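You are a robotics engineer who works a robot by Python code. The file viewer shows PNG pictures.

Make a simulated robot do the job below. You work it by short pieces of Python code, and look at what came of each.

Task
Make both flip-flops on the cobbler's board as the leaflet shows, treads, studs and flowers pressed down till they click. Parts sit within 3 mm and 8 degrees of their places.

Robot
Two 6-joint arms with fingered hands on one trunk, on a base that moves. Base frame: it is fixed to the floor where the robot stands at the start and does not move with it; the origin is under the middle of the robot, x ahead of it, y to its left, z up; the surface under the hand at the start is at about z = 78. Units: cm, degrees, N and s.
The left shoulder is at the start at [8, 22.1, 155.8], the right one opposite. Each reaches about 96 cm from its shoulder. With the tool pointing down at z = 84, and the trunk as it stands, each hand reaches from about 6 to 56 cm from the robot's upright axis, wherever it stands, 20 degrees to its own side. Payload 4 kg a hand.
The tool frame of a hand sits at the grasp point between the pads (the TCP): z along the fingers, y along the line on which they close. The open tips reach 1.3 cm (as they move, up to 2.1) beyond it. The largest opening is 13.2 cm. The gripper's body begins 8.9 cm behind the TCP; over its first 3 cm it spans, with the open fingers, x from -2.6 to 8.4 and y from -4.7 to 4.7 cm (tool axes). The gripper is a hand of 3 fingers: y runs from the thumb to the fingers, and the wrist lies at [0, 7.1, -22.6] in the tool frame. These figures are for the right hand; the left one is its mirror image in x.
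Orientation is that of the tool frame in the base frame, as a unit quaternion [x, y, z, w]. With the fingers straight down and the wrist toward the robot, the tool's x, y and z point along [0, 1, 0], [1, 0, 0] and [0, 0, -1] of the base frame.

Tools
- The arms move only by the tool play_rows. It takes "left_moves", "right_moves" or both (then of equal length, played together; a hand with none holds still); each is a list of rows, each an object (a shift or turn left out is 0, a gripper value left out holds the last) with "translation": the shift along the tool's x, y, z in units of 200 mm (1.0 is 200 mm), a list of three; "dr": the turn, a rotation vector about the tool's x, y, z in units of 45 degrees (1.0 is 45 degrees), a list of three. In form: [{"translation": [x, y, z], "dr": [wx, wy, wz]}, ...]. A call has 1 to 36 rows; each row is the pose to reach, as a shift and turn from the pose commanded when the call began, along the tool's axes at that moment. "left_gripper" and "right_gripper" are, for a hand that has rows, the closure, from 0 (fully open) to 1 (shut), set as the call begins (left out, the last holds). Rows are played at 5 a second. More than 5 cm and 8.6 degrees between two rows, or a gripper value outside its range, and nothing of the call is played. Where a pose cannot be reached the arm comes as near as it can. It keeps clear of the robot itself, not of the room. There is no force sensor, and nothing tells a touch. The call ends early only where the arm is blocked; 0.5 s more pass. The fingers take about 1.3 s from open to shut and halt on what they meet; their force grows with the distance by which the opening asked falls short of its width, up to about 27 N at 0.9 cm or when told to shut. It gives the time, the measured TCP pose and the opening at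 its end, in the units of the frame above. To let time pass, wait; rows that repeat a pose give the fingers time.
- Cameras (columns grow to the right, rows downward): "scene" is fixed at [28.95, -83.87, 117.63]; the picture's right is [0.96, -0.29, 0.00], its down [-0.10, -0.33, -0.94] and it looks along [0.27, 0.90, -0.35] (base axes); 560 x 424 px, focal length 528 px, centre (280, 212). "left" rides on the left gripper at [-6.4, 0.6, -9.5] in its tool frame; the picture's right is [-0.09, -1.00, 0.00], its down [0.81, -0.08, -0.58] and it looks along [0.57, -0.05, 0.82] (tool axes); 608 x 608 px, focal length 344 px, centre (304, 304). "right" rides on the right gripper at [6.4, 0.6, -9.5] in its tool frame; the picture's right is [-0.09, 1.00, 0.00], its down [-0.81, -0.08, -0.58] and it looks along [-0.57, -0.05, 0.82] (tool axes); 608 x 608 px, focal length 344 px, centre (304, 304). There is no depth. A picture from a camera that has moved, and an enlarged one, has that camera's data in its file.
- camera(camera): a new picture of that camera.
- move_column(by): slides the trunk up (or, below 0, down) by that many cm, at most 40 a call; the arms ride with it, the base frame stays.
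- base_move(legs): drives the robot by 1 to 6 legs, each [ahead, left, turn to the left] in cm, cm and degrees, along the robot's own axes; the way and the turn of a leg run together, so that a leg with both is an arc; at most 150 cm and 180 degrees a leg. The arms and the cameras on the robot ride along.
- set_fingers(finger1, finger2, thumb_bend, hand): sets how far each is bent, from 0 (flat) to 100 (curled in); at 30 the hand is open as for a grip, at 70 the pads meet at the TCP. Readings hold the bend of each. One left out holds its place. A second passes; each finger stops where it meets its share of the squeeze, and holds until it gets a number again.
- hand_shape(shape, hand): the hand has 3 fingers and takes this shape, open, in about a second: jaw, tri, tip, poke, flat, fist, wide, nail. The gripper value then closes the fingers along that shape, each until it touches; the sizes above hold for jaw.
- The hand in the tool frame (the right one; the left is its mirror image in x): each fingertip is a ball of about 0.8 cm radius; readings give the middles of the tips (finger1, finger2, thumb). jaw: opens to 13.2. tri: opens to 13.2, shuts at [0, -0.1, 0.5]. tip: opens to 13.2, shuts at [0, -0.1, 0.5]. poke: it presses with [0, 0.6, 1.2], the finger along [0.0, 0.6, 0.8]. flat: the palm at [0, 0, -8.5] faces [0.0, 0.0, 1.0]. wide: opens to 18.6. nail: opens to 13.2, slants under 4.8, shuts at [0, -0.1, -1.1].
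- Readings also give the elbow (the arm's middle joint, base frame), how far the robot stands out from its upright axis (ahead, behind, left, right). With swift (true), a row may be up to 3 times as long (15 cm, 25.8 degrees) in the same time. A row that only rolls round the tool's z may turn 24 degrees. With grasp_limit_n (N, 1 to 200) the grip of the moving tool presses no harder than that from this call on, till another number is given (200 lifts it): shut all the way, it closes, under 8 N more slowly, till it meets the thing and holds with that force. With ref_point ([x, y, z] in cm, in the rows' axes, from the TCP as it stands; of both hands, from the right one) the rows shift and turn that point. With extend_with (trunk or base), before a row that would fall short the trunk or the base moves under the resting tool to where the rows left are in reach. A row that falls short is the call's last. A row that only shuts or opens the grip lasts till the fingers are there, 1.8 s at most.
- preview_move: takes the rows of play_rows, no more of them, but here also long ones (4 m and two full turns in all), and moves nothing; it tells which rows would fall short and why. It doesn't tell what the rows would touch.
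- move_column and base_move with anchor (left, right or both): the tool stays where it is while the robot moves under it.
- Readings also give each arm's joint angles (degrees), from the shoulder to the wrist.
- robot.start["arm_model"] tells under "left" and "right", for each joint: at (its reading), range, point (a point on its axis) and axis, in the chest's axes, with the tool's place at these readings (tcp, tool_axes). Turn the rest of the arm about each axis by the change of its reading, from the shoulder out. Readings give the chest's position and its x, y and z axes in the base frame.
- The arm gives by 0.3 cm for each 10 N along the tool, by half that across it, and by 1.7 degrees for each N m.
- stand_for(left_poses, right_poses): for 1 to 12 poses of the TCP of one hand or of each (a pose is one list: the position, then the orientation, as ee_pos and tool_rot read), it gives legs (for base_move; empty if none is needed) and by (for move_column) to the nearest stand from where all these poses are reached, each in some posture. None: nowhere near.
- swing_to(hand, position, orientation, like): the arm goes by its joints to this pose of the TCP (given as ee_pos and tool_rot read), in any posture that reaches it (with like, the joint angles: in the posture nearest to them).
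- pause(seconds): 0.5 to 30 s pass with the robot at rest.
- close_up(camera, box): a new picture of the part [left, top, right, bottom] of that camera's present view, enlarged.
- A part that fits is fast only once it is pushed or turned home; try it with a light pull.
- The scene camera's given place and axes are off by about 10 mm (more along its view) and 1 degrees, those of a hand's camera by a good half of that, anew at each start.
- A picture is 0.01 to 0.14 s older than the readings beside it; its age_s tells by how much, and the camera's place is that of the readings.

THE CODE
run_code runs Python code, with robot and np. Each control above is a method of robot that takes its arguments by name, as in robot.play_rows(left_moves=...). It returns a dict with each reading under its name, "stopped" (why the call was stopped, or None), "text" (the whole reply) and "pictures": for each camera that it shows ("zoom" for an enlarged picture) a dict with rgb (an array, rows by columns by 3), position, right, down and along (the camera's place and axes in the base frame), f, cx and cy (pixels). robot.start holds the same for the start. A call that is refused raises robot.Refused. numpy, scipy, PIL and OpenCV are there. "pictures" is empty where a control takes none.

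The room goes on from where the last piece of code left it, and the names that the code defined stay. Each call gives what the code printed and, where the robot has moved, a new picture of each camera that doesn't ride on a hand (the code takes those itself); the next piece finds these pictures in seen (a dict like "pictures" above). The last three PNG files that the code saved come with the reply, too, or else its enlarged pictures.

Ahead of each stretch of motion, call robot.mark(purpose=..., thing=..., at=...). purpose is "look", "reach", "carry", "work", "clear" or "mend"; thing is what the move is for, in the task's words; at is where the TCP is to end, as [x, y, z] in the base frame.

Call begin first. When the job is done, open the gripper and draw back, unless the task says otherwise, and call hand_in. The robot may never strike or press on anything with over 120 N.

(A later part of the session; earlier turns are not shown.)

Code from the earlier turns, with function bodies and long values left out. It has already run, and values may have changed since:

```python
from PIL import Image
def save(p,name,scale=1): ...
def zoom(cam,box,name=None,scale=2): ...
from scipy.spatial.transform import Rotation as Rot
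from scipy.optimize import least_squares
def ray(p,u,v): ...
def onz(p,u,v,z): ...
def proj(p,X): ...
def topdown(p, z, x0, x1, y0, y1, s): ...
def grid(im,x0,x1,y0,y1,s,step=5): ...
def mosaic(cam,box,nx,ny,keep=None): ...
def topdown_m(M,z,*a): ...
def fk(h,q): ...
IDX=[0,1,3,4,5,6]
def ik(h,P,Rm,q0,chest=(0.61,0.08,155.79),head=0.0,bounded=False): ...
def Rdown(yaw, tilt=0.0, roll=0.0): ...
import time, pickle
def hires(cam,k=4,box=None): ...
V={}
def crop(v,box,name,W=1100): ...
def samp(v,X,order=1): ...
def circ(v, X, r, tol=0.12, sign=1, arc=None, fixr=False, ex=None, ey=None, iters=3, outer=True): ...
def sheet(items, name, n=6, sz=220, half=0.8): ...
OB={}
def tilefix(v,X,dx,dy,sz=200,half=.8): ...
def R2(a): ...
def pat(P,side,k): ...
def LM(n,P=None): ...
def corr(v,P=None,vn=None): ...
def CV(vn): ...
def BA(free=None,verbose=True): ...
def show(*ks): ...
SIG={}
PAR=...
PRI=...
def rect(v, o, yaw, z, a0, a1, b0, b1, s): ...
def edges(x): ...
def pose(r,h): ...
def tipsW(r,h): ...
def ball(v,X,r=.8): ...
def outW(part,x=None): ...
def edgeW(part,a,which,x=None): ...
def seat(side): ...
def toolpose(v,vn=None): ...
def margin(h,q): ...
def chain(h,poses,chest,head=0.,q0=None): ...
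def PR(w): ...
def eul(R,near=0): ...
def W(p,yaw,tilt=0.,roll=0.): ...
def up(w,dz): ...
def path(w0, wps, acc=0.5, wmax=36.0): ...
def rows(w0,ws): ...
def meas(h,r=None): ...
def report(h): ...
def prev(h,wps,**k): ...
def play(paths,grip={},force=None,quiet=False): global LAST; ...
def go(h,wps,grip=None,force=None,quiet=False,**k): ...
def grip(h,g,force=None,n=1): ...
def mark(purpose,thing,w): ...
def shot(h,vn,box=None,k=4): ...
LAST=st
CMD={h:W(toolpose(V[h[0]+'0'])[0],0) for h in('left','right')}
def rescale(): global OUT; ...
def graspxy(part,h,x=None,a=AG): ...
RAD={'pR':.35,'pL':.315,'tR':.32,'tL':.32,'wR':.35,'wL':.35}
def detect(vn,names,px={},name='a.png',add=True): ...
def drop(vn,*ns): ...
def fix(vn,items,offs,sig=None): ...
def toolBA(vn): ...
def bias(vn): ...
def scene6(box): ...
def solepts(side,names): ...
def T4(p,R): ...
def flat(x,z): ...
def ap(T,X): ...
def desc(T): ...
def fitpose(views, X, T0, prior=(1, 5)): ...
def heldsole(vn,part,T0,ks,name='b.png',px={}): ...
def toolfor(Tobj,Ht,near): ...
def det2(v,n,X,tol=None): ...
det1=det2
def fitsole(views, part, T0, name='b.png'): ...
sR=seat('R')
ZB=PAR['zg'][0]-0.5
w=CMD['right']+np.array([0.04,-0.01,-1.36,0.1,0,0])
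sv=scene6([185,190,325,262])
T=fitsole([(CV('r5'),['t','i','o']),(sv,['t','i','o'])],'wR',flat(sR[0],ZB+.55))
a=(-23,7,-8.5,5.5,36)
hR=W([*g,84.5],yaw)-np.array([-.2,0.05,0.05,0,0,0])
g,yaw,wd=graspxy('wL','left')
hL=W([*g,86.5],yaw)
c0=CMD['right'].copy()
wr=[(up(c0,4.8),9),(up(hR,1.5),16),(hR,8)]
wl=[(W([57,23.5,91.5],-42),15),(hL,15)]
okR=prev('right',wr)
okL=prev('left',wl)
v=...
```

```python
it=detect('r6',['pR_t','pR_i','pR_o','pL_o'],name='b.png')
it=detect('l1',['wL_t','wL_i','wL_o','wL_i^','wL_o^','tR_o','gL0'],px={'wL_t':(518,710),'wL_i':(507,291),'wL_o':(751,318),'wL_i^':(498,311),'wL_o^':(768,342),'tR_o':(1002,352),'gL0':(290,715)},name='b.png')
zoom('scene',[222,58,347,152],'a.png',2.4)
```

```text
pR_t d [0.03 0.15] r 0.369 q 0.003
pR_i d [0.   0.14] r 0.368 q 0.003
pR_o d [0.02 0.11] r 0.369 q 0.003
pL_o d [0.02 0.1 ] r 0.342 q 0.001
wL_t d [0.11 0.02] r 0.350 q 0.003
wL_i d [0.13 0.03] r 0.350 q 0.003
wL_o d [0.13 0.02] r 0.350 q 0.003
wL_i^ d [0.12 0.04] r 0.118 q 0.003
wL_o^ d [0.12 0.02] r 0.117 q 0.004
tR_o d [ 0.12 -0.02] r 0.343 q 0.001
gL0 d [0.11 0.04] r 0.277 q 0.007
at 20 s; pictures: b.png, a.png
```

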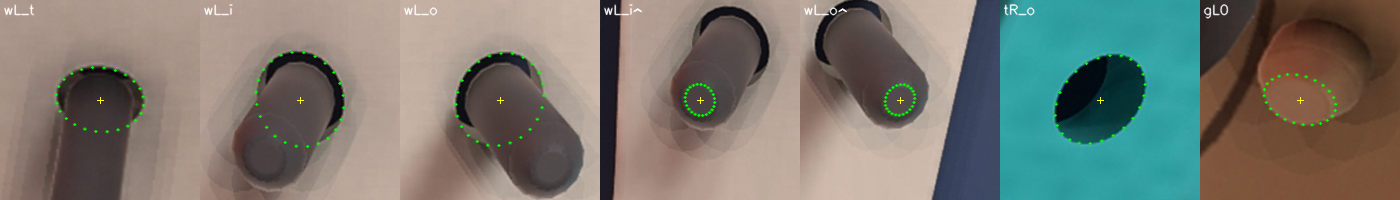

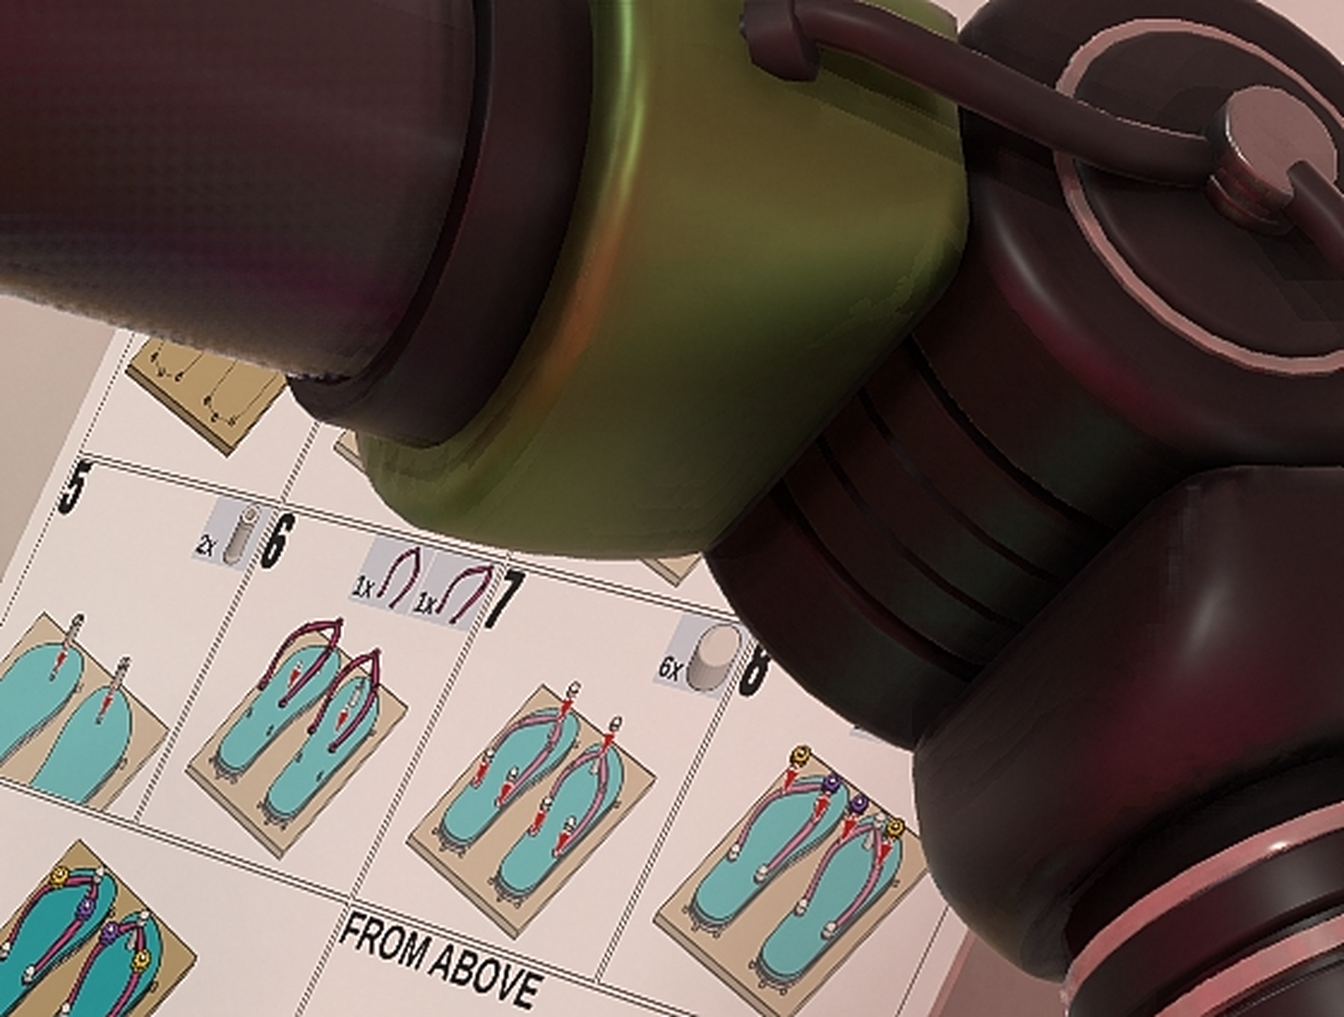

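```python
fix('l1',it,{'gL0':(0,4)})
t=time.time(); BA(); rescale(); show('m_left','m_right','wL','zw','pat'); print(time.time()-t)
b=bias('l1'); print(b)
g,yaw,wd=graspxy('wL','left'); gw=W([*g,PAR['zw'][0]-0.18+0.42],yaw)
gc=gw-b*[1,1,1,0,0,0]
go('left',[(up(gc,2),9),(gc,4)])
grip('left',1.0,force=12)
v=shot('left','l2',[0,100,608,456]); crop(v,[0,0,2432,1824],'a.png',1216)
T=fitsole([(CV('l2'),['t','i','o'])],'wL',flat(PAR['wL'],PAR['zw'][0]))
Ht=np.linalg.inv(T4(*toolBA('l2')))@T
```

```text
cost 29.9 n 226
m_left [-0.269  0.405 -0.4    0.249  0.59  -0.069] +- [0.073 0.068 0.072 0.096 0.113 0.109]
m_right [ 0.161  0.128 -0.754 -0.743  0.681  0.453] +- [0.051 0.05  0.052 0.06  0.083 0.076]
wL [49.314 27.305 18.679] +- [0.048 0.059 0.095]
zw [80.012] +- [0.052]
pat [12.646  0.605 -4.92 ] +- [0.02  0.007 0.01 ]
2.9609270095825195
[-0.268 -0.056  0.088  0.044 -0.071 -0.247]
left t 21.6 stop None meas [ 39.69  26.14  80.34 -71.11   0.09  -0.13] -cmd [-0.43 -0.17  0.18  0.21  0.09 -0.13] open 9.08 tips [[-1.24, 5.38, 0.44], [1.25, 5.38, 0.44], [-0.01, -5.51, 0.36]] q [-4.3, -1.3, 0.0, 71.4, -36.1, -88.5, -59.8] chest z 155.91
left t 22.8 stop None meas [ 39.69  26.14  80.34 -71.11   0.09  -0.13] -cmd [-0.43 -0.17  0.18  0.21  0.09 -0.13] open 7.39 tips [[-1.17, 4.33, 0.45], [1.14, 4.66, 0.45], [0.0, -4.58, 0.43]] q [-4.3, -1.3, 0.0, 71.4, -36.1, -88.5, -59.8] chest z 155.91
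l2 cam-derived pose - cmd [-0.27 -0.16  0.09  0.09 -0.   -0.19]
sole [49.36 27.28 79.99 18.93 -0.01  0.01] res [-0. -0.  0.  0.  0. -0.] sd [0.   0.01 0.01 0.3  0.09 0.05] r [0.35, 0.35, 0.35]
at 23 s; pictures: scene, a.png, b.png
```

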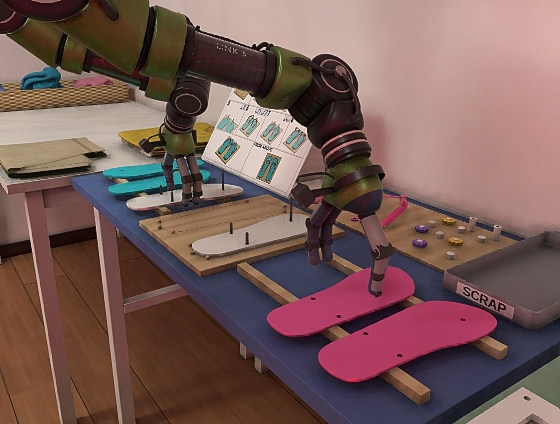

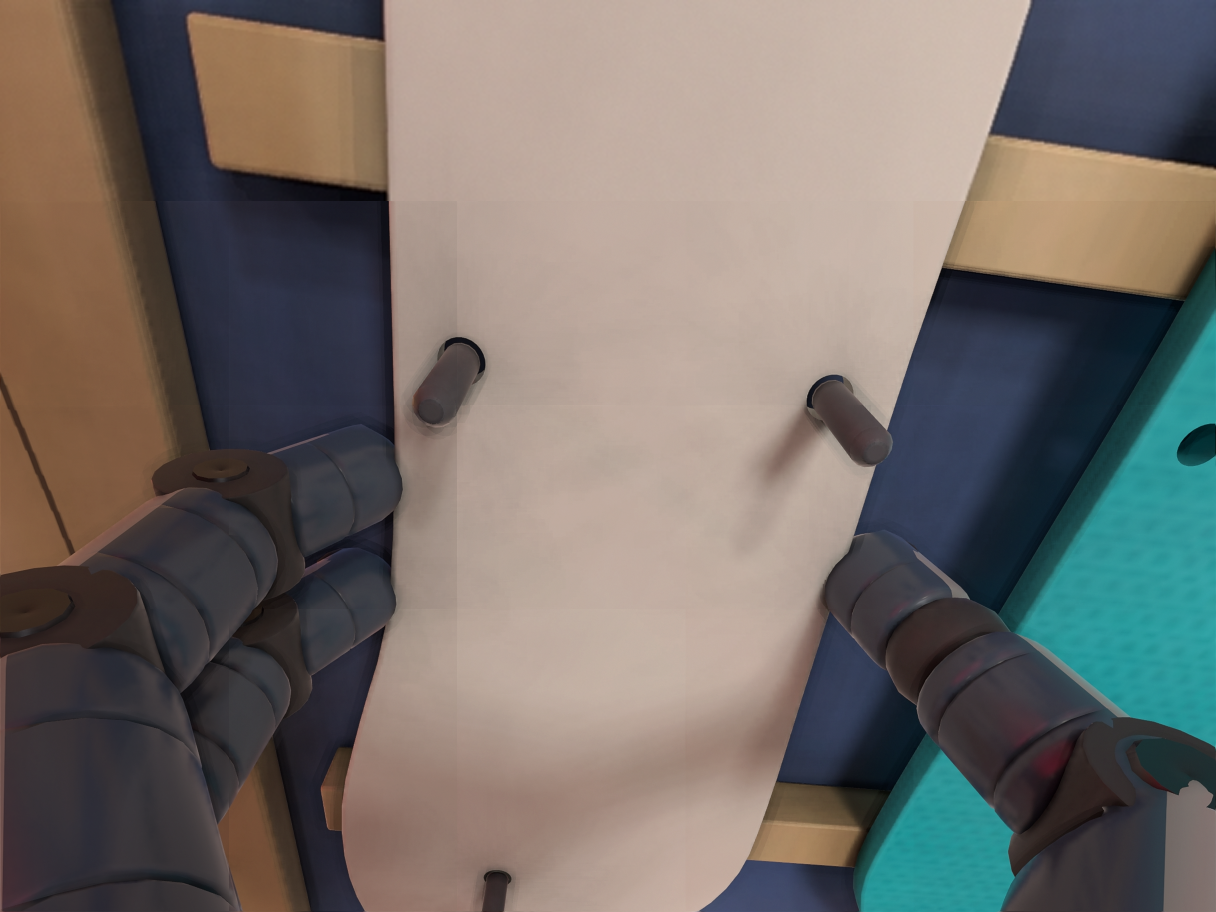

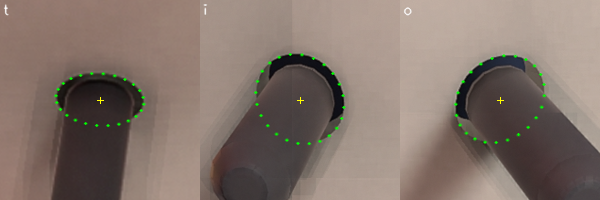

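```python
sL=seat('L'); print(sL[0])
b=bias('l2')
tw=toolfor(flat(sL[0],PAR['zW'][0]),Ht,-72); print(tw)
hov=up(tw,1.8)-b
c0=CMD['left'].copy()
wps=[(up(c0,3.0),6),(up(hov,1.4),13),(hov,6)]
if prev('left',wps):
    mark('carry','left white sole',up(tw,.5))
    go('left',wps)
    v=shot('left','l3'); crop(v,[0,0,2432,2432],'a.png',1216)
    sv=scene6([148,175,290,245]); crop(sv,np.array([148,175,290,245])*6,'c.png',1300)
```

```text
[54.964 14.497 18.554  0.527]
[ 45.444  13.432  80.208 -71.603  -0.007  -0.198]
12 rows; every row is in reach
left t 25.7 stop None meas [ 45.2   13.45  82.04 -71.58   0.     0.  ] -cmd [-0.52 -0.15  0.13  0.11  0.01  0.01] open 7.4 tips [[-1.17, 4.33, 0.45], [1.14, 4.66, 0.45], [0.0, -4.58, 0.43]] q [-21.2, 11.5, 0.0, 58.8, -30.0, -97.3, -47.0] chest z 155.8
l3 cam-derived pose - cmd [-0.24  0.04  0.05  0.07 -0.02 -0.04]
at 26 s; pictures: scene, a.png, c.png
```

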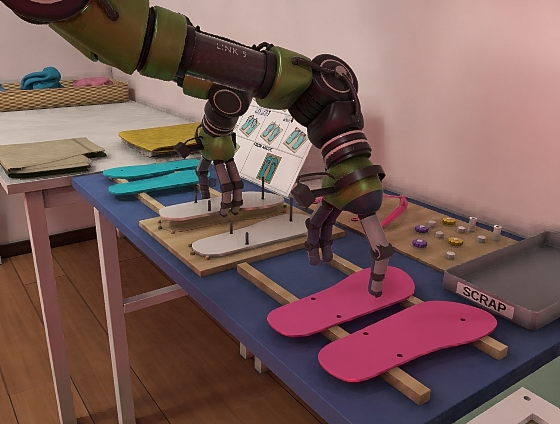

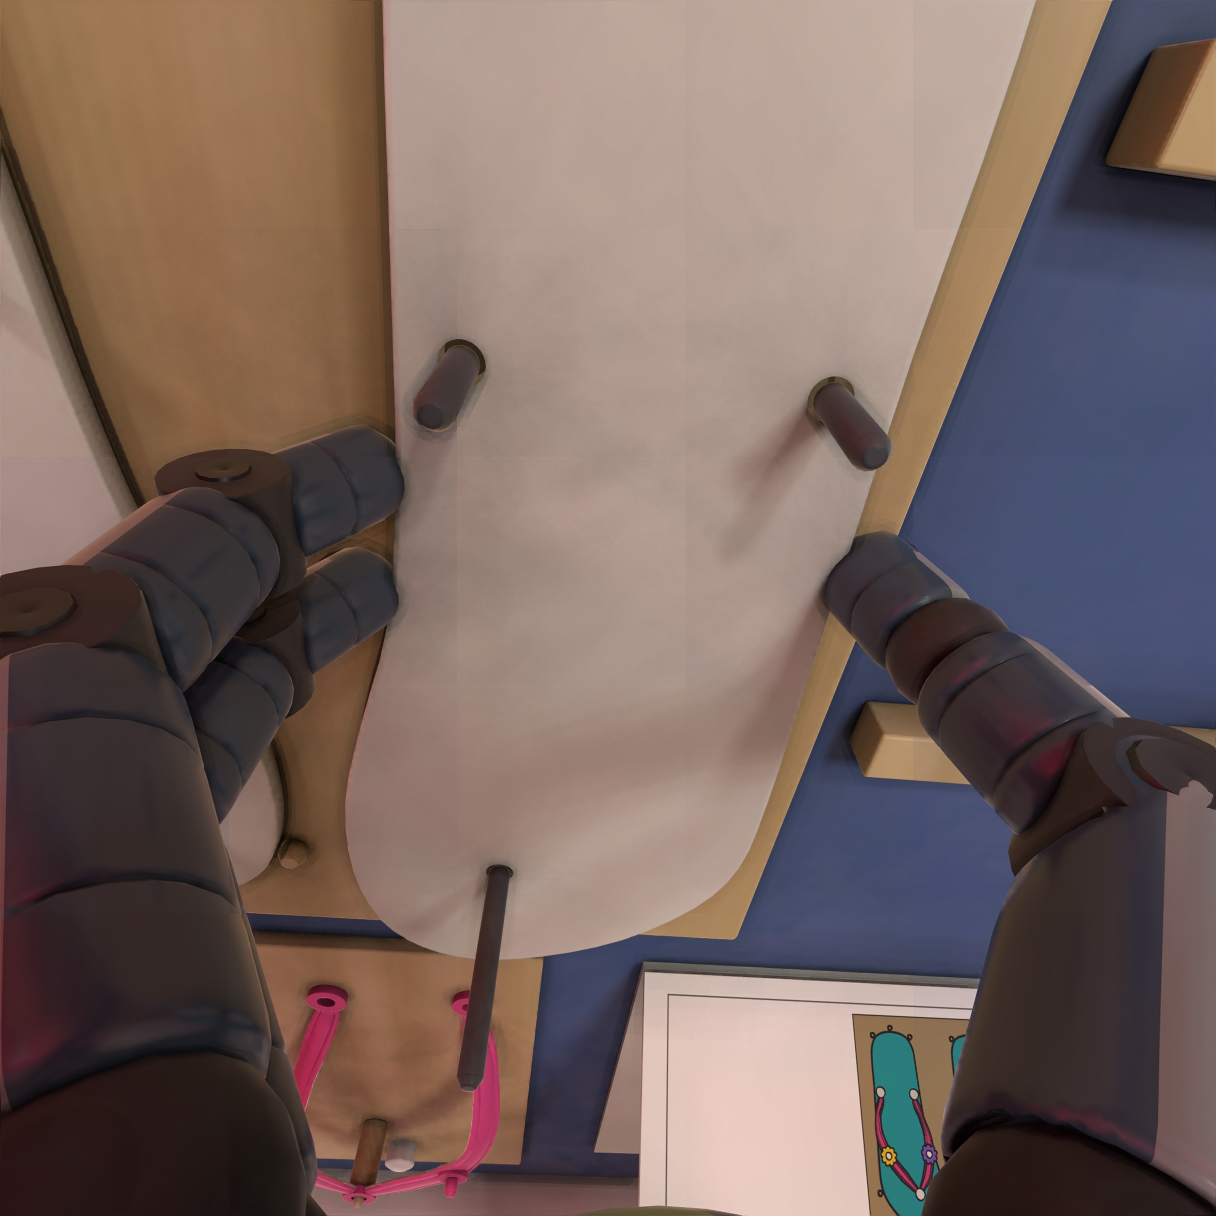

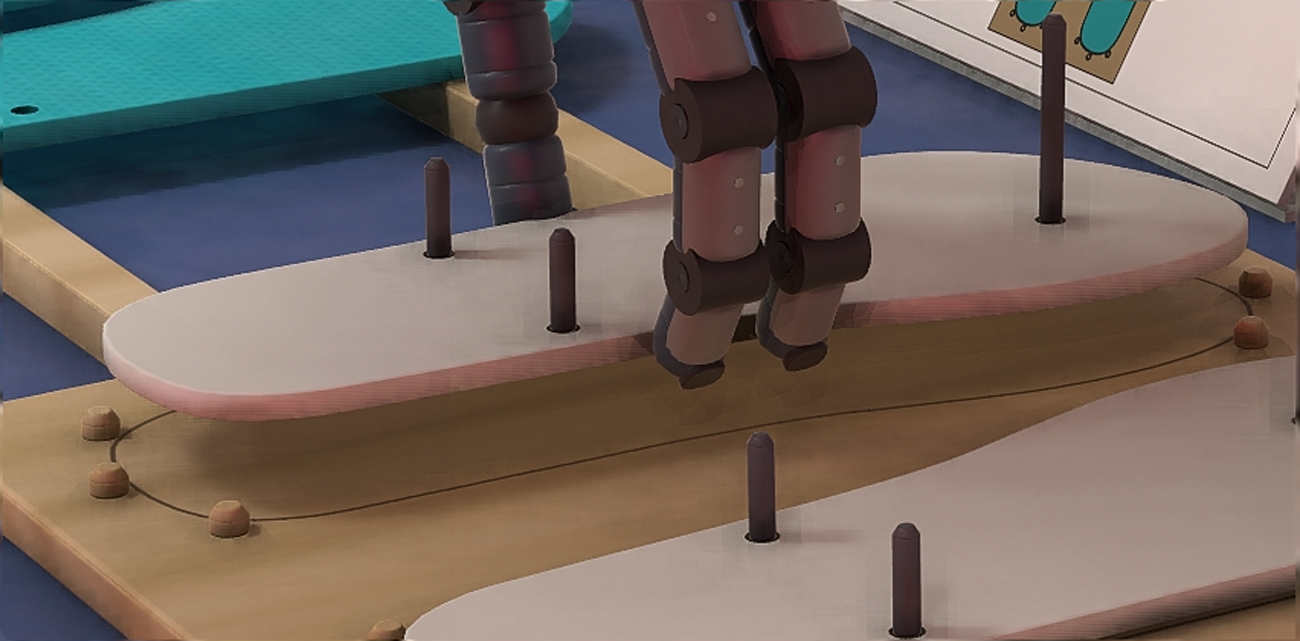

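```python
it=detect('l3',['ringBr','gR2'],px={'gR2':(290,859)},name='a.png')
BA(free=['e_l3']); print(bias('l3'))
T=fitsole([(CV('l3'),['t','i','o']),(sv,['t','i','o'])],'wL',T4(*toolBA('l3'))@Ht)
p,R=toolBA('l3'); print('tips',p+np.array(LAST['left_fingertips'])@R.T,ZB, sL[0])
```

```text
ringBr d [0.03 0.05] r 0.335 q 0.005
gR2 d [-0.15  0.03] r 0.306 q 0.022
cost 22.6 n 230
[-0.054  0.014  0.074  0.064 -0.289 -0.076]
sole [55.19 14.7  81.5  18.63  1.15  0.32] res [ 0.1  0.1  0.1 -0.2  0.3 -0.6  6.7  0.5  8.2 -0.7  7.9 -0.8] sd [0.   0.01 0.01 0.25 0.07 0.04] r [0.35, 0.35, 0.35, 0.35, 0.35, 0.35]
tips [[45.916  9.13  81.551]
 [48.213  9.544 81.539]
 [44.219 17.954 81.551]] 79.21033722890023 [54.964 14.497 18.554  0.527]
at 26 s; pictures: a.png, b.png
```

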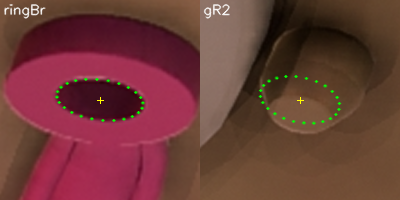

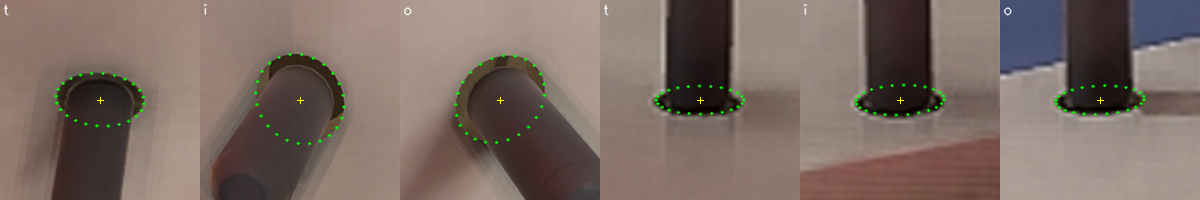

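```python
fix('l3',it,{'gR2':(-3,15)})
lib7='''
def joint(vn,X,T0,hv,sv=None,sview=None,prior=(1,5)):
    # hv=(idx,uv) in hand view vn, sv=(idx,uv) in a corrected scene view; the view's own pose error is fitted too
    c=X.mean(0); ns=[n for a,n in OB if a==vn]; L=np.array([LM(n) for n in ns]).reshape(-1,3); U=np.array([OB[vn,n] for n in ns]).reshape(-1,2)
    sg=np.array([SIG.get((vn,n),.15)*V[vn]['k'] for n in ns])[:,None]
    def mk(x): return T0@T4(c+x[:3],Rot.from_rotvec(np.radians(x[3:6])).as_matrix())@T4(-c,np.eye(3))
    def f(x):
        P=dict(PAR); P['e_'+vn]=x[6:]; v=corr(V[vn],P,vn); T=mk(x)
        r=[((proj(v,ap(T,X[hv[0]]))-hv[1])/(0.15*v['k'])).ravel()]
        if sv is not None: r.append(((proj(sview,ap(T,X[sv[0]]))-sv[1])/(0.15*sview['k'])).ravel())
        if len(ns): r.append(((proj(v,L)-U)/sg).ravel())
        return np.concatenate(r+[x[:3]/prior[0],x[3:6]/prior[1],x[6:]/[.09,.09,.09,.12,.12,.12]])
    s=least_squares(f,np.zeros(12),loss='soft_l1',f_scale=2); sd=np.sqrt(np.diag(np.linalg.inv(s.jac.T@s.jac)))
    PAR['e_'+vn]=s.x[6:]; PRI['e_'+vn]=(np.zeros(6),np.array([.08,.08,.08,.12,.12,.12]))
    return mk(s.x),s.fun[:-12],sd[:6]
def fitsole2(vn,ks,sview,sks,part,T0,name='b.png'):
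    allk=['t','i','o','t^','i^','o^']; X=solepts(part[1],allk); T=T0
    for rep in range(3):
        items=[]; o=[]
        for v,kk in((CV(vn),ks),(sview,sks)):
            if not kk or (rep==0 and v['cam']=='scene'): o.append(None); continue
            idx=[allk.index(k) for k in kk]; uv=[]
            for k,x in zip(kk,ap(T,X[idx])):
                c=det1(v,part+'_'+k,x,tol=(0.07 if k[-1]=='^' else .24) if rep<2 else None); items.append((k,v,c)); uv.append(c['uv'])
            o.append((idx,np.array(uv)))
        T,r,sd=joint(vn,X,T0,o[0],o[1],sview)
    sheet(items,name,7,200)
    print('sole',desc(T),'res',np.round(r,1),'sd',np.round(sd,2),'r',[round(float(c['r']),3) for _,_,c in items],'bias',bias(vn)); return T
'''
exec(lib7)
T=fitsole2('l3',['t','i','o'],sv,['t','i','o'],'wL',T)
print(sL[0])
```

```text
sole [54.97 14.7  81.52 18.56  0.9   0.43] res [-0.   0.1 -0.1  0.   0.1  0.  -0.3  0.3 -0.2  0.2  0.1  0.3 -0.1  0.3  0.2 -0.8] sd [0.02 0.02 0.02 0.25 0.08 0.08] r [0.35, 0.35, 0.35, 0.35, 0.35, 0.35] bias [-0.284  0.019  0.066 -0.009 -0.033 -0.003]
[54.964 14.497 18.554  0.527]
at 26 s; pictures: b.png
```

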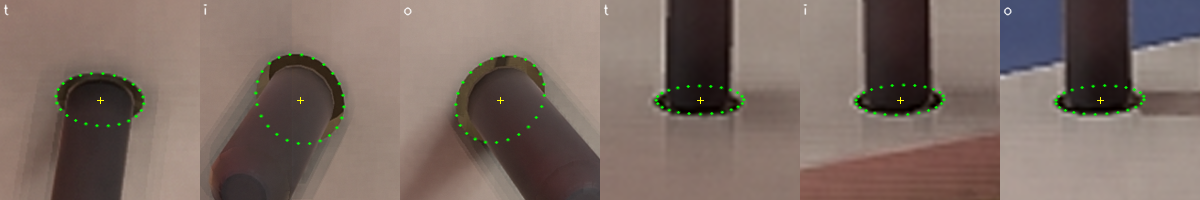

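```python
w=CMD['left']+np.array([0.02,-0.19,-1.37,0.0,0,0])
go('left',[(up(w,.7),3),(w,3)],acc=0.4)
mark('clear','left white sole',w)
grip('left',0.30)
V['s2']=hires('scene',6,[148,175,290,245]); sv=CV('s2'); crop(sv,np.array([148,175,290,245])*6,'c.png',1300)
v=shot('left','l4'); crop(v,[0,0,2432,2432],'a.png',1216)
T=fitsole2('l4',['t','i','o'],sv,['t','i','o'],'wL',flat(sL[0],PAR['zW'][0]))
```

```text
left t 26.9 stop None meas [ 45.36  13.3   80.69 -71.58   0.     0.  ] -cmd [-0.38 -0.11  0.15  0.11  0.01  0.01] open 7.4 tips [[-1.17, 4.33, 0.45], [1.14, 4.66, 0.45], [0.0, -4.58, 0.43]] q [-21.5, 13.2, 0.0, 54.0, -29.6, -94.6, -45.1] chest z 155.8
left t 28.1 stop None meas [ 45.37  13.29  80.71 -71.58   0.     0.  ] -cmd [-0.37 -0.12  0.17  0.11  0.01  0.01] open 9.27 tips [[-1.21, 5.3, 0.63], [1.15, 5.35, 0.6], [-0.05, -5.55, 0.46]] q [-21.5, 13.2, 0.0, 54.0, -29.7, -94.6, -45.1] chest z 155.8
l4 cam-derived pose - cmd [-0.31 -0.14  0.17  0.06  0.02  0.01]
sole [54.98 14.35 79.95 18.22  0.    0.06] res [-0.  -0.1 -0.   0.1  0.  -0.   0.1 -0.3 -0.1  0.2 -0.2  0. ] sd [0.04 0.07 0.03 0.28 0.12 0.12] r [0.35, 0.35, 0.35, 0.35, 0.35, 0.35] bias [-0.246 -0.163  0.126  0.046  0.002 -0.006]
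at 28 s; pictures: scene, c.png, a.png, b.png
```

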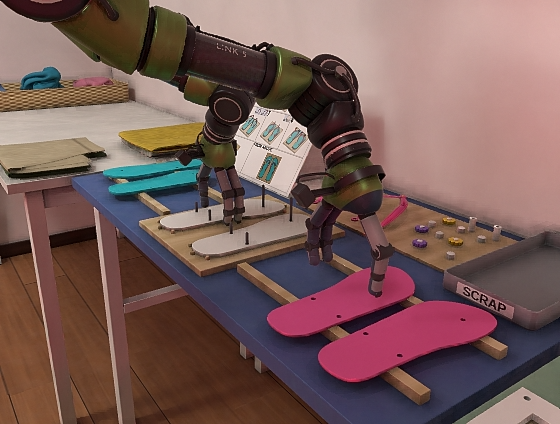

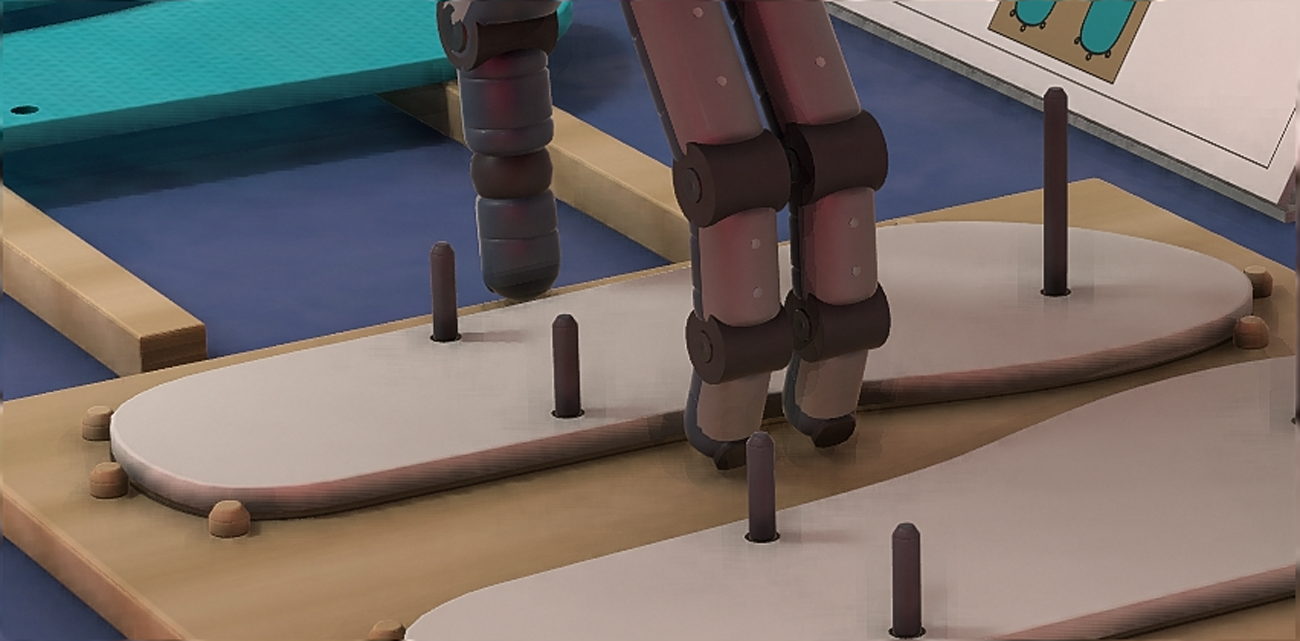

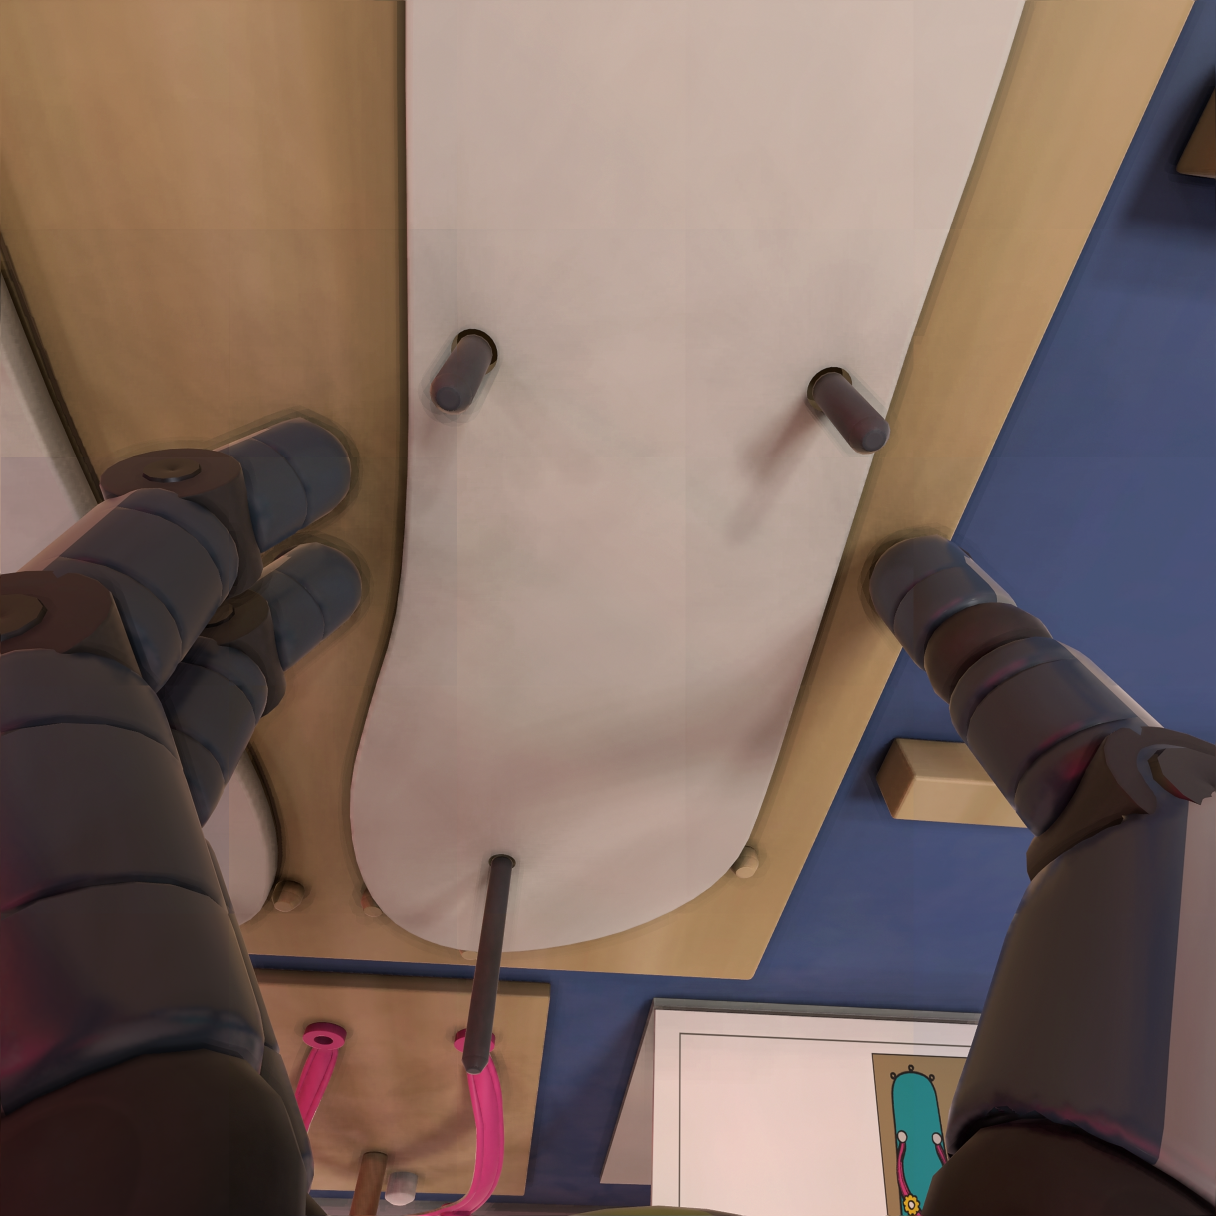

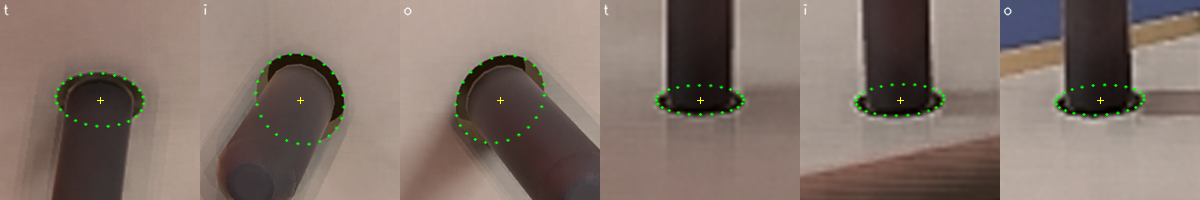

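```python
PAR['WL']=np.r_[T[:2,3],desc(T)[3]]
detect('l4',['WL_t','WL_i','WL_o','ringBr'],name='b.png'); detect('s2',['WL_t','WL_i','WL_o'],name='b.png')
BA(); rescale(); show('WL','WR','zW','tL','tR','zt')
def check(h,ws,q0=None,chest=None,head=None,verbose=False):
    q=np.array(LAST[h+'_joint angles'] if q0 is None else q0,float); chest=np.array(LAST['chest position'] if chest is None else chest); head=LAST['robot x, y, heading'][2] if head is None else head
    out=[]
    for w in ws:
        q,e=ik(h,*PR(w),q,chest,head); out.append(np.r_[q[IDX],e,margin(h,q)])
    out=np.array(out)
    if verbose: print(np.round(np.c_[ws,out],0).astype(int))
    print('min margin %.0f max err %.2f max step %.0f'%(out[:,-1].min(),out[:,-2].max(),np.abs(np.diff(out[:,:6],axis=0)).max())); return out
g,yaw,wd=graspxy('tL','left'); print(g,yaw,wd)
hT=W([*g,85.0],yaw)
c0=CMD['left'].copy()
for ro,mp in((-12,(45,33,87.5)),(-15,(43,35,88)),(-10,(46,36,87))):
    wl=[(up(c0,4.8),9),(W([45,23,87],-35,0,ro*.8),16),(W(mp,18,0,ro),16),(W([41,45,87],65,0,ro*.5),16),(hT,12)]
    o=check('left',path(c0,wl,wmax=40))
```

```text
WL_t d [0.02 0.  ] r 0.350 q 0.004
WL_i d [ 0. -0.] r 0.350 q 0.001
WL_o d [0.   0.01] r 0.350 q 0.000
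ringBr d [ 0.03 -0.03] r 0.335 q 0.004
WL_t d [-0.  0.] r 0.350 q 0.016
WL_i d [0.01 0.04] r 0.350 q 0.016
WL_o d [0.01 0.05] r 0.350 q 0.020
cost 31.1 n 244
WL [54.981 14.383 18.203] +- [0.039 0.05  0.116]
WR [57.881  5.229 16.802] +- [0.036 0.043 0.095]
zW [79.935] +- [0.051]
tL [ 28.151  49.29  198.695] +- [0.076 0.118 0.202]
tR [44.721 41.871 16.153] +- [0.06  0.083 0.11 ]
zt [80.079] +- [0.057]
[37.613 50.342] 108.69498715061073 7.920256858617078
min margin 3 max err 0.00 max step 6
min margin 4 max err 0.00 max step 5
min margin 3 max err 0.00 max step 5
at 28 s; pictures: b.png
```

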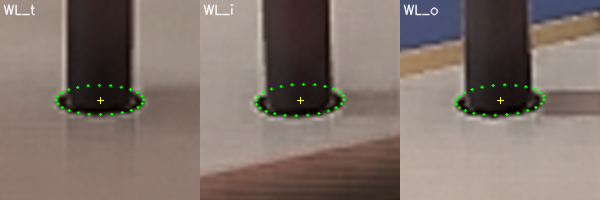

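```python
ro=-16; hT=hT-np.array([-.25,-.1,.1,0,0,0])
wl=[(up(c0,4.8),9),(W([45,23,87],-35,0,ro*.8),16),(W((43.5,35,87.5),18,0,ro),16),(W([41,45,87],65,0,ro*.55),16),(hT,12)]
check('left',path(c0,wl,wmax=40))
if prev('left',wl,wmax=40):
    mark('reach','left tread',up(hT,-4.8))
    go('left',wl,wmax=40)
    v=shot('left','l5'); crop(v,[0,0,2432,2432],'a.png',1216)
```

```text
min margin 5 max err 0.00 max step 5
29 rows; left hand would fall short: row 29 (row 29: joint 6 at its end (1 is at the shoulder); short by 0.2 cm and 119.0 degrees; another posture of the arm reaches the last pose; with extend_with the robot looks for a place from which the rows are in reach)
left fingertips at the last pose, as now bent (base frame): [[36.9, 55.7, 84.5], [34.6, 55.0, 84.5], [39.2, 45.1, 84.7]]
at 28 s; pictures: scene
```

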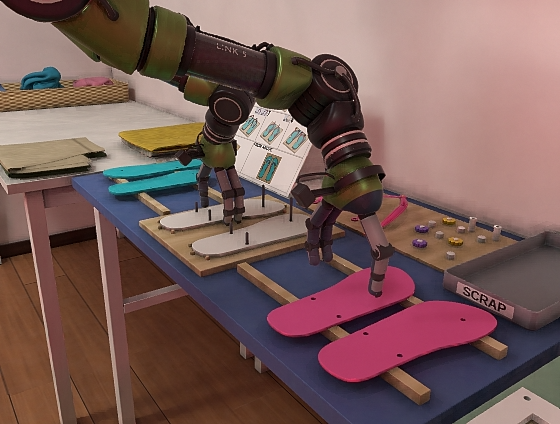

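```python
def rows(w0,ws):
    p0,R0=PR(w0); o=[]; last=np.zeros(3)
    for w in ws:
        p,R=PR(w); rv=Rot.from_matrix(R0.T@R).as_rotvec(); a=np.linalg.norm(rv)
        if a>1:
            alt=rv*(a-2*np.pi)/a
            if np.linalg.norm(alt-last)<np.linalg.norm(rv-last): rv=alt
        last=rv; o.append({'translation':(R0.T@(p-p0)/20).tolist(),'dr':(np.degrees(rv)/45).tolist()})
    return o
if prev('left',wl,wmax=40):
    mark('reach','left tread',up(hT,-4.8))
    go('left',wl,wmax=40)
    v=shot('left','l5'); crop(v,[0,0,2432,2432],'a.png',1216)
```

```text
29 rows; every row is in reach
left t 35.1 stop None meas [ 37.52  50.29  85.19 108.53   0.04   0.23] -cmd [-0.34 -0.15  0.29 -0.17  0.04  0.23] open 9.26 tips [[-1.21, 5.3, 0.63], [1.15, 5.35, 0.6], [-0.05, -5.55, 0.46]] q [52.2, 12.7, 0.0, 62.8, 33.0, -98.8, 54.6] chest z 155.79
l5 cam-derived pose - cmd [-0.38 -0.14  0.13 -0.09  0.07  0.2 ]
at 35 s; pictures: scene, a.png
```

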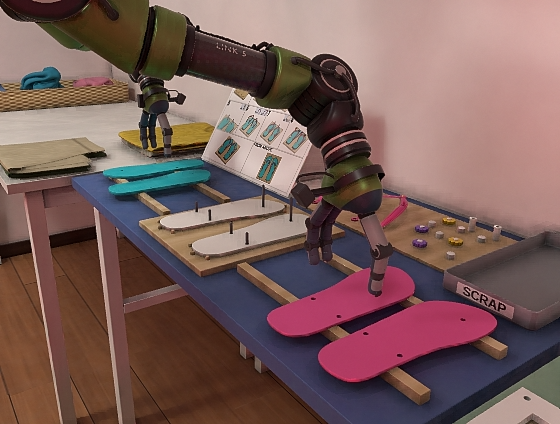

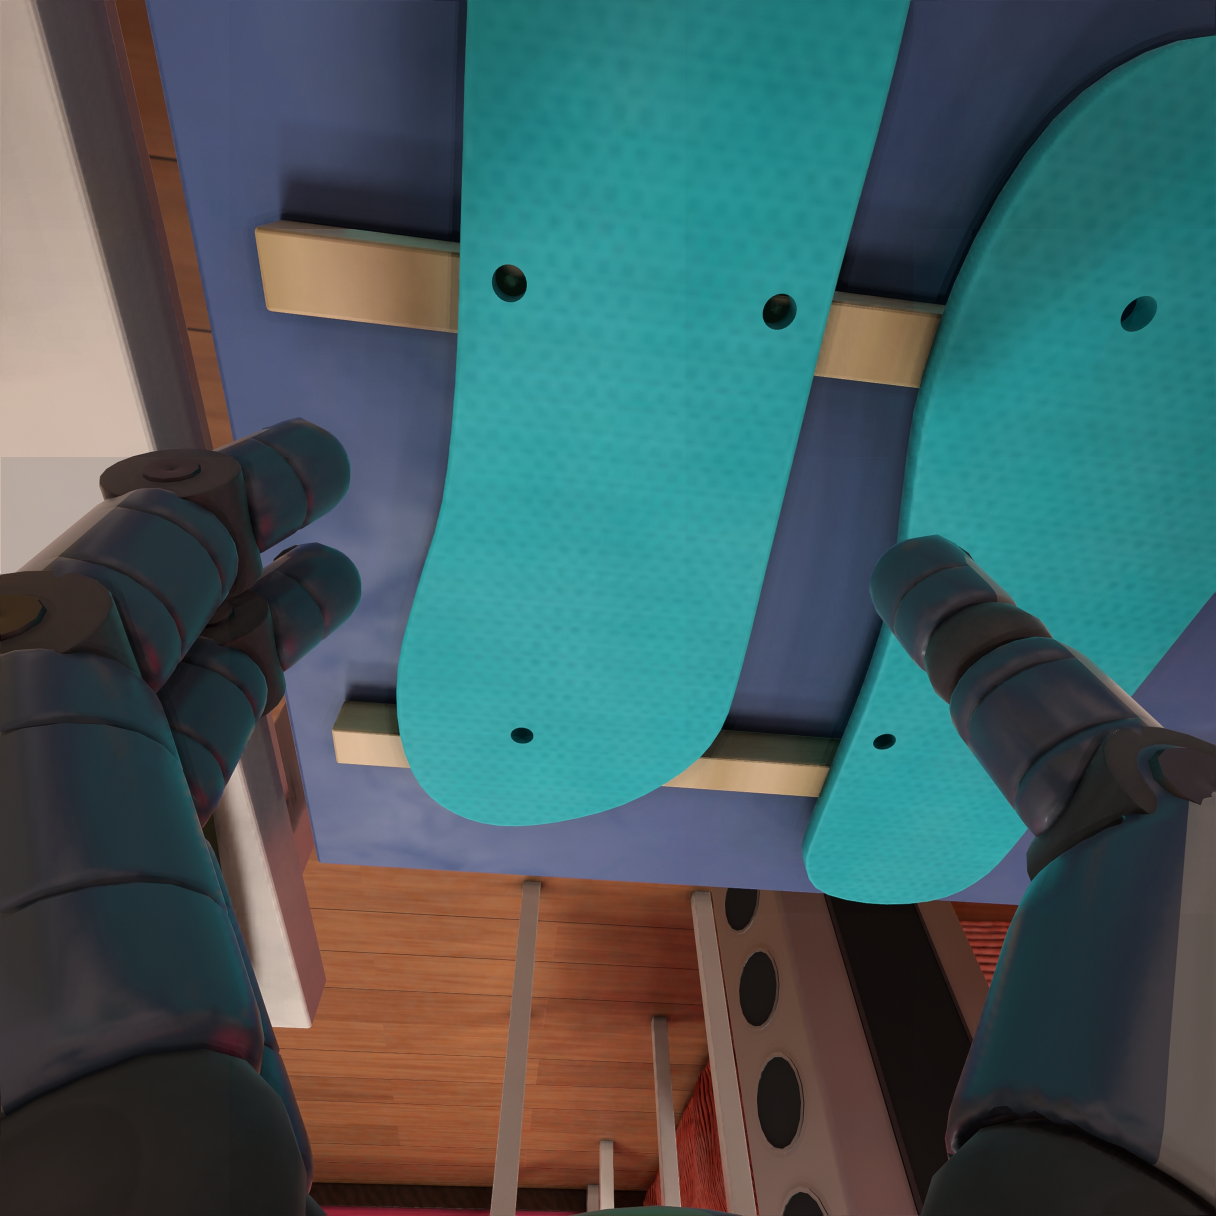

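```python
it=detect('l5',['tL_t','tL_i','tL_o','tR_t','tR_i'],name='b.png')
BA(); rescale(); show('m_left','tL','tR','zt','pR','pL','zp')
b=bias('r6'); print(b)
g,yaw,wd=graspxy('pR','right'); g=g+R2(yaw)@[0.15,0]
gw=W([*g,PAR['zp'][0]-0.17+0.5],yaw); gc=gw-b*[1,1,1,0,0,1]
mark('reach','right pink layer',gw)
go('right',[(up(gc,2),8),(gc,4)],grip=0.335)
v=shot('right','r7',[0,100,608,456]); crop(v,[0,0,2432,1824],'a.png',1216)
it=detect('r7',['pR_t','pR_i','pR_o','pL_o'],name='b.png',add=True); BA(free=['e_r7'])
p,R=toolBA('r7'); Tp=p+np.array(LAST['right_fingertips'])@R.T; print(Tp,[round(np.linalg.norm(outW('pR')-t[:2],axis=1).min(),2) for t in Tp])
```

```text
tL_t d [ 0.16 -0.15] r 0.338 q 0.002
tL_i d [ 0.13 -0.18] r 0.343 q 0.001
tL_o d [ 0.12 -0.16] r 0.343 q 0.001
tR_t d [ 0.11 -0.13] r 0.344 q 0.001
tR_i d [ 0.14 -0.12] r 0.337 q 0.003
cost 32.5 n 254
m_left [-0.325  0.424 -0.375  0.259  0.577 -0.061] +- [0.044 0.048 0.054 0.067 0.081 0.082]
tL [ 28.214  49.212 198.659] +- [0.052 0.06  0.084]
tR [44.765 41.803 16.112] +- [0.042 0.048 0.088]
zt [80.099] +- [0.052]
pR [ 63.814 -20.67   16.588] +- [0.041 0.041 0.068]
pL [ 68.223 -34.234  18.591] +- [0.052 0.055 0.083]
zp [79.81] +- [0.048]
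[-0.223  0.114  0.126  0.077  0.128 -0.313]
right t 36.8 stop None meas [ 55.39 -25.17  80.19 106.55   0.07   0.45] -cmd [-0.27  0.08  0.18 -0.04  0.07  0.14] open 8.82 tips [[1.22, 5.19, 0.66], [-1.25, 5.13, 0.61], [0.03, -5.29, 0.42]] q [-4.8, 20.6, 0.0, 41.4, -46.1, -61.7, -79.0] chest z 155.79
r7 cam-derived pose - cmd [-0.26  0.12  0.12  0.05  0.09  0.14]
pR_t d [0.03 0.01] r 0.372 q 0.003
pR_i d [-0.01 -0.  ] r 0.371 q 0.004
pR_o d [-0.   -0.01] r 0.373 q 0.002
pL_o d [ 0.   -0.02] r 0.344 q 0.001
cost 14.5 n 262
[[ 52.76  -20.505  79.412]
 [ 55.144 -19.855  79.458]
 [ 56.898 -30.204  79.732]] [np.float64(1.54), np.float64(1.16), np.float64(1.17)]
at 37 s; pictures: scene, a.png, b.png
```

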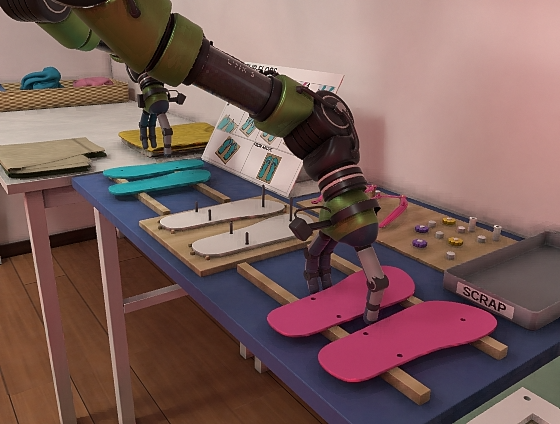

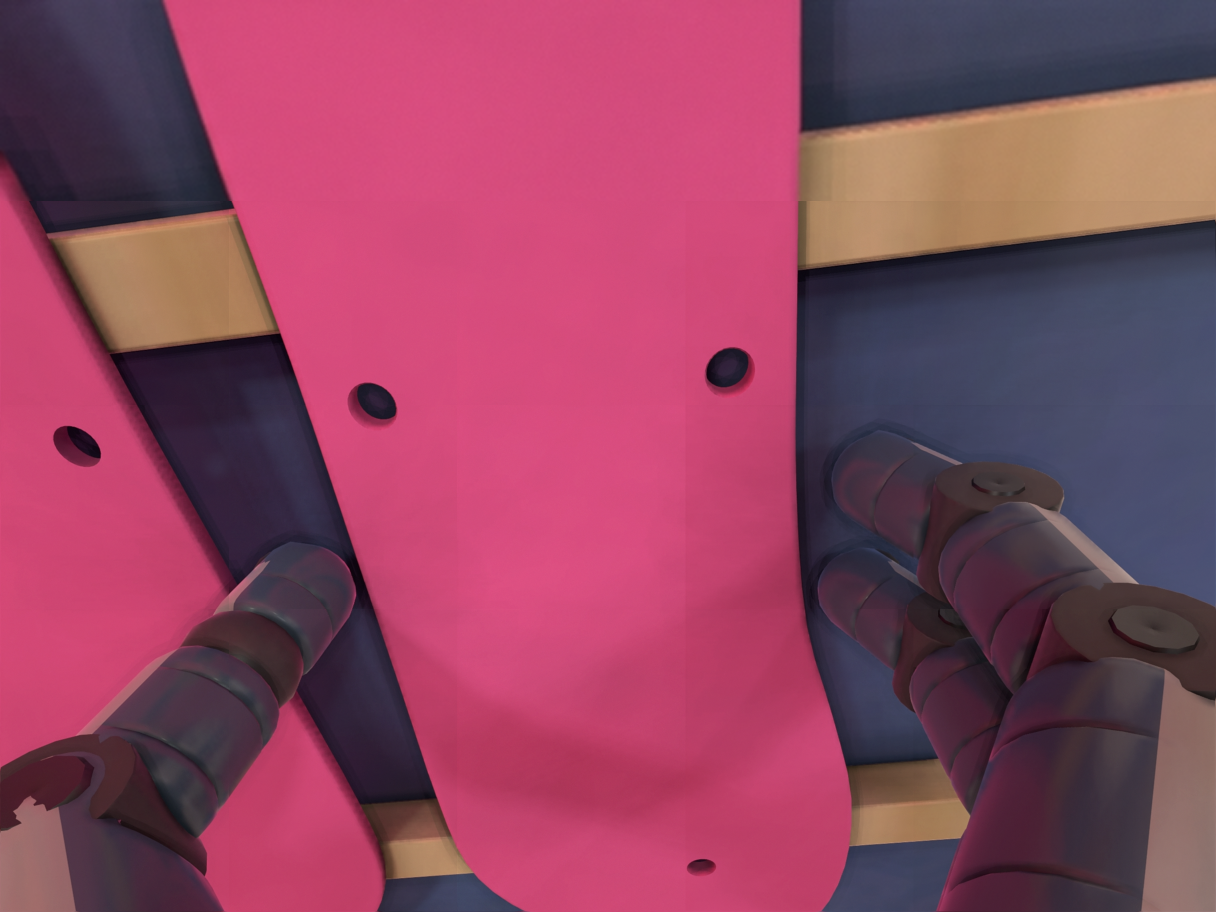

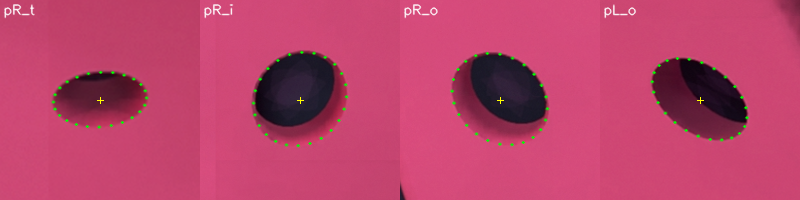

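```python
grip('right',1.0,force=12)
RAD.update(pR=.37,pL=.343,tR=.343,tL=.343)
v=shot('right','r8',[100,150,450,456])
T=fitsole2('r8',['t','i','o'],None,[],'pR',flat(PAR['pR'],PAR['zp'][0]))
Ht=np.linalg.inv(T4(*toolBA('r8')))@T
THP=0.48
ztoe=PAR['zW'][0]+PAR['hpin'][0]; print('toe pin top',ztoe)
tw=toolfor(flat(PAR['WR'],ztoe+THP+1.0),Ht,107); print(tw)
hov=tw-np.array([-.33,.12,.1,0,0,0])
c0=CMD['right'].copy()
wps=[(up(c0,3.0),7),(W(c0[:3]*.7+hov[:3]*.3+[0,0,5.0],hov[3]),15),(up(hov,.9),16),(hov,5)]
print(path(c0,wps)[:,:3].round(1).tolist())
crop(v,[0,0,2432,1824],'a.png',1216)
```

```text
right t 38.1 stop None meas [ 55.4  -25.16  80.19 106.55   0.07   0.45] -cmd [-0.26  0.09  0.18 -0.04  0.07  0.14] open 7.59 tips [[1.22, 4.44, 0.49], [-1.23, 4.71, 0.63], [-0.05, -4.61, 0.36]] q [-4.8, 20.7, 0.0, 41.4, -46.2, -61.7, -79.0] chest z 155.79
r8 cam-derived pose - cmd [-0.26  0.13  0.11  0.08  0.08  0.15]
sole [ 63.84 -20.62  79.83  16.14   0.07   0.08] res [ 0.  0. -0.  0. -0. -0.] sd [0.09 0.09 0.09 0.3  0.15 0.13] r [0.37, 0.37, 0.372] bias [-0.259  0.128  0.112  0.078  0.076  0.153]
toe pin top 84.68714852356459
[ 49.514   0.614  86.453 107.309   0.003   0.543]
[[55.7, -25.2, 80.3], [55.7, -25.2, 81.0], [55.6, -24.9, 82.2], [55.3, -23.8, 83.5], [54.9, -21.7, 84.8], [54.3, -19.1, 86.0], [53.7, -16.4, 86.7], [53.0, -13.6, 87.0], [52.4, -10.6, 87.0], [51.7, -7.6, 87.1], [51.0, -4.7, 87.2], [50.4, -1.9, 87.1], [50.0, -0.2, 86.9], [49.8, 0.5, 86.5], [49.8, 0.5, 86.4]]
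at 38 s; pictures: scene, b.png, a.png
```

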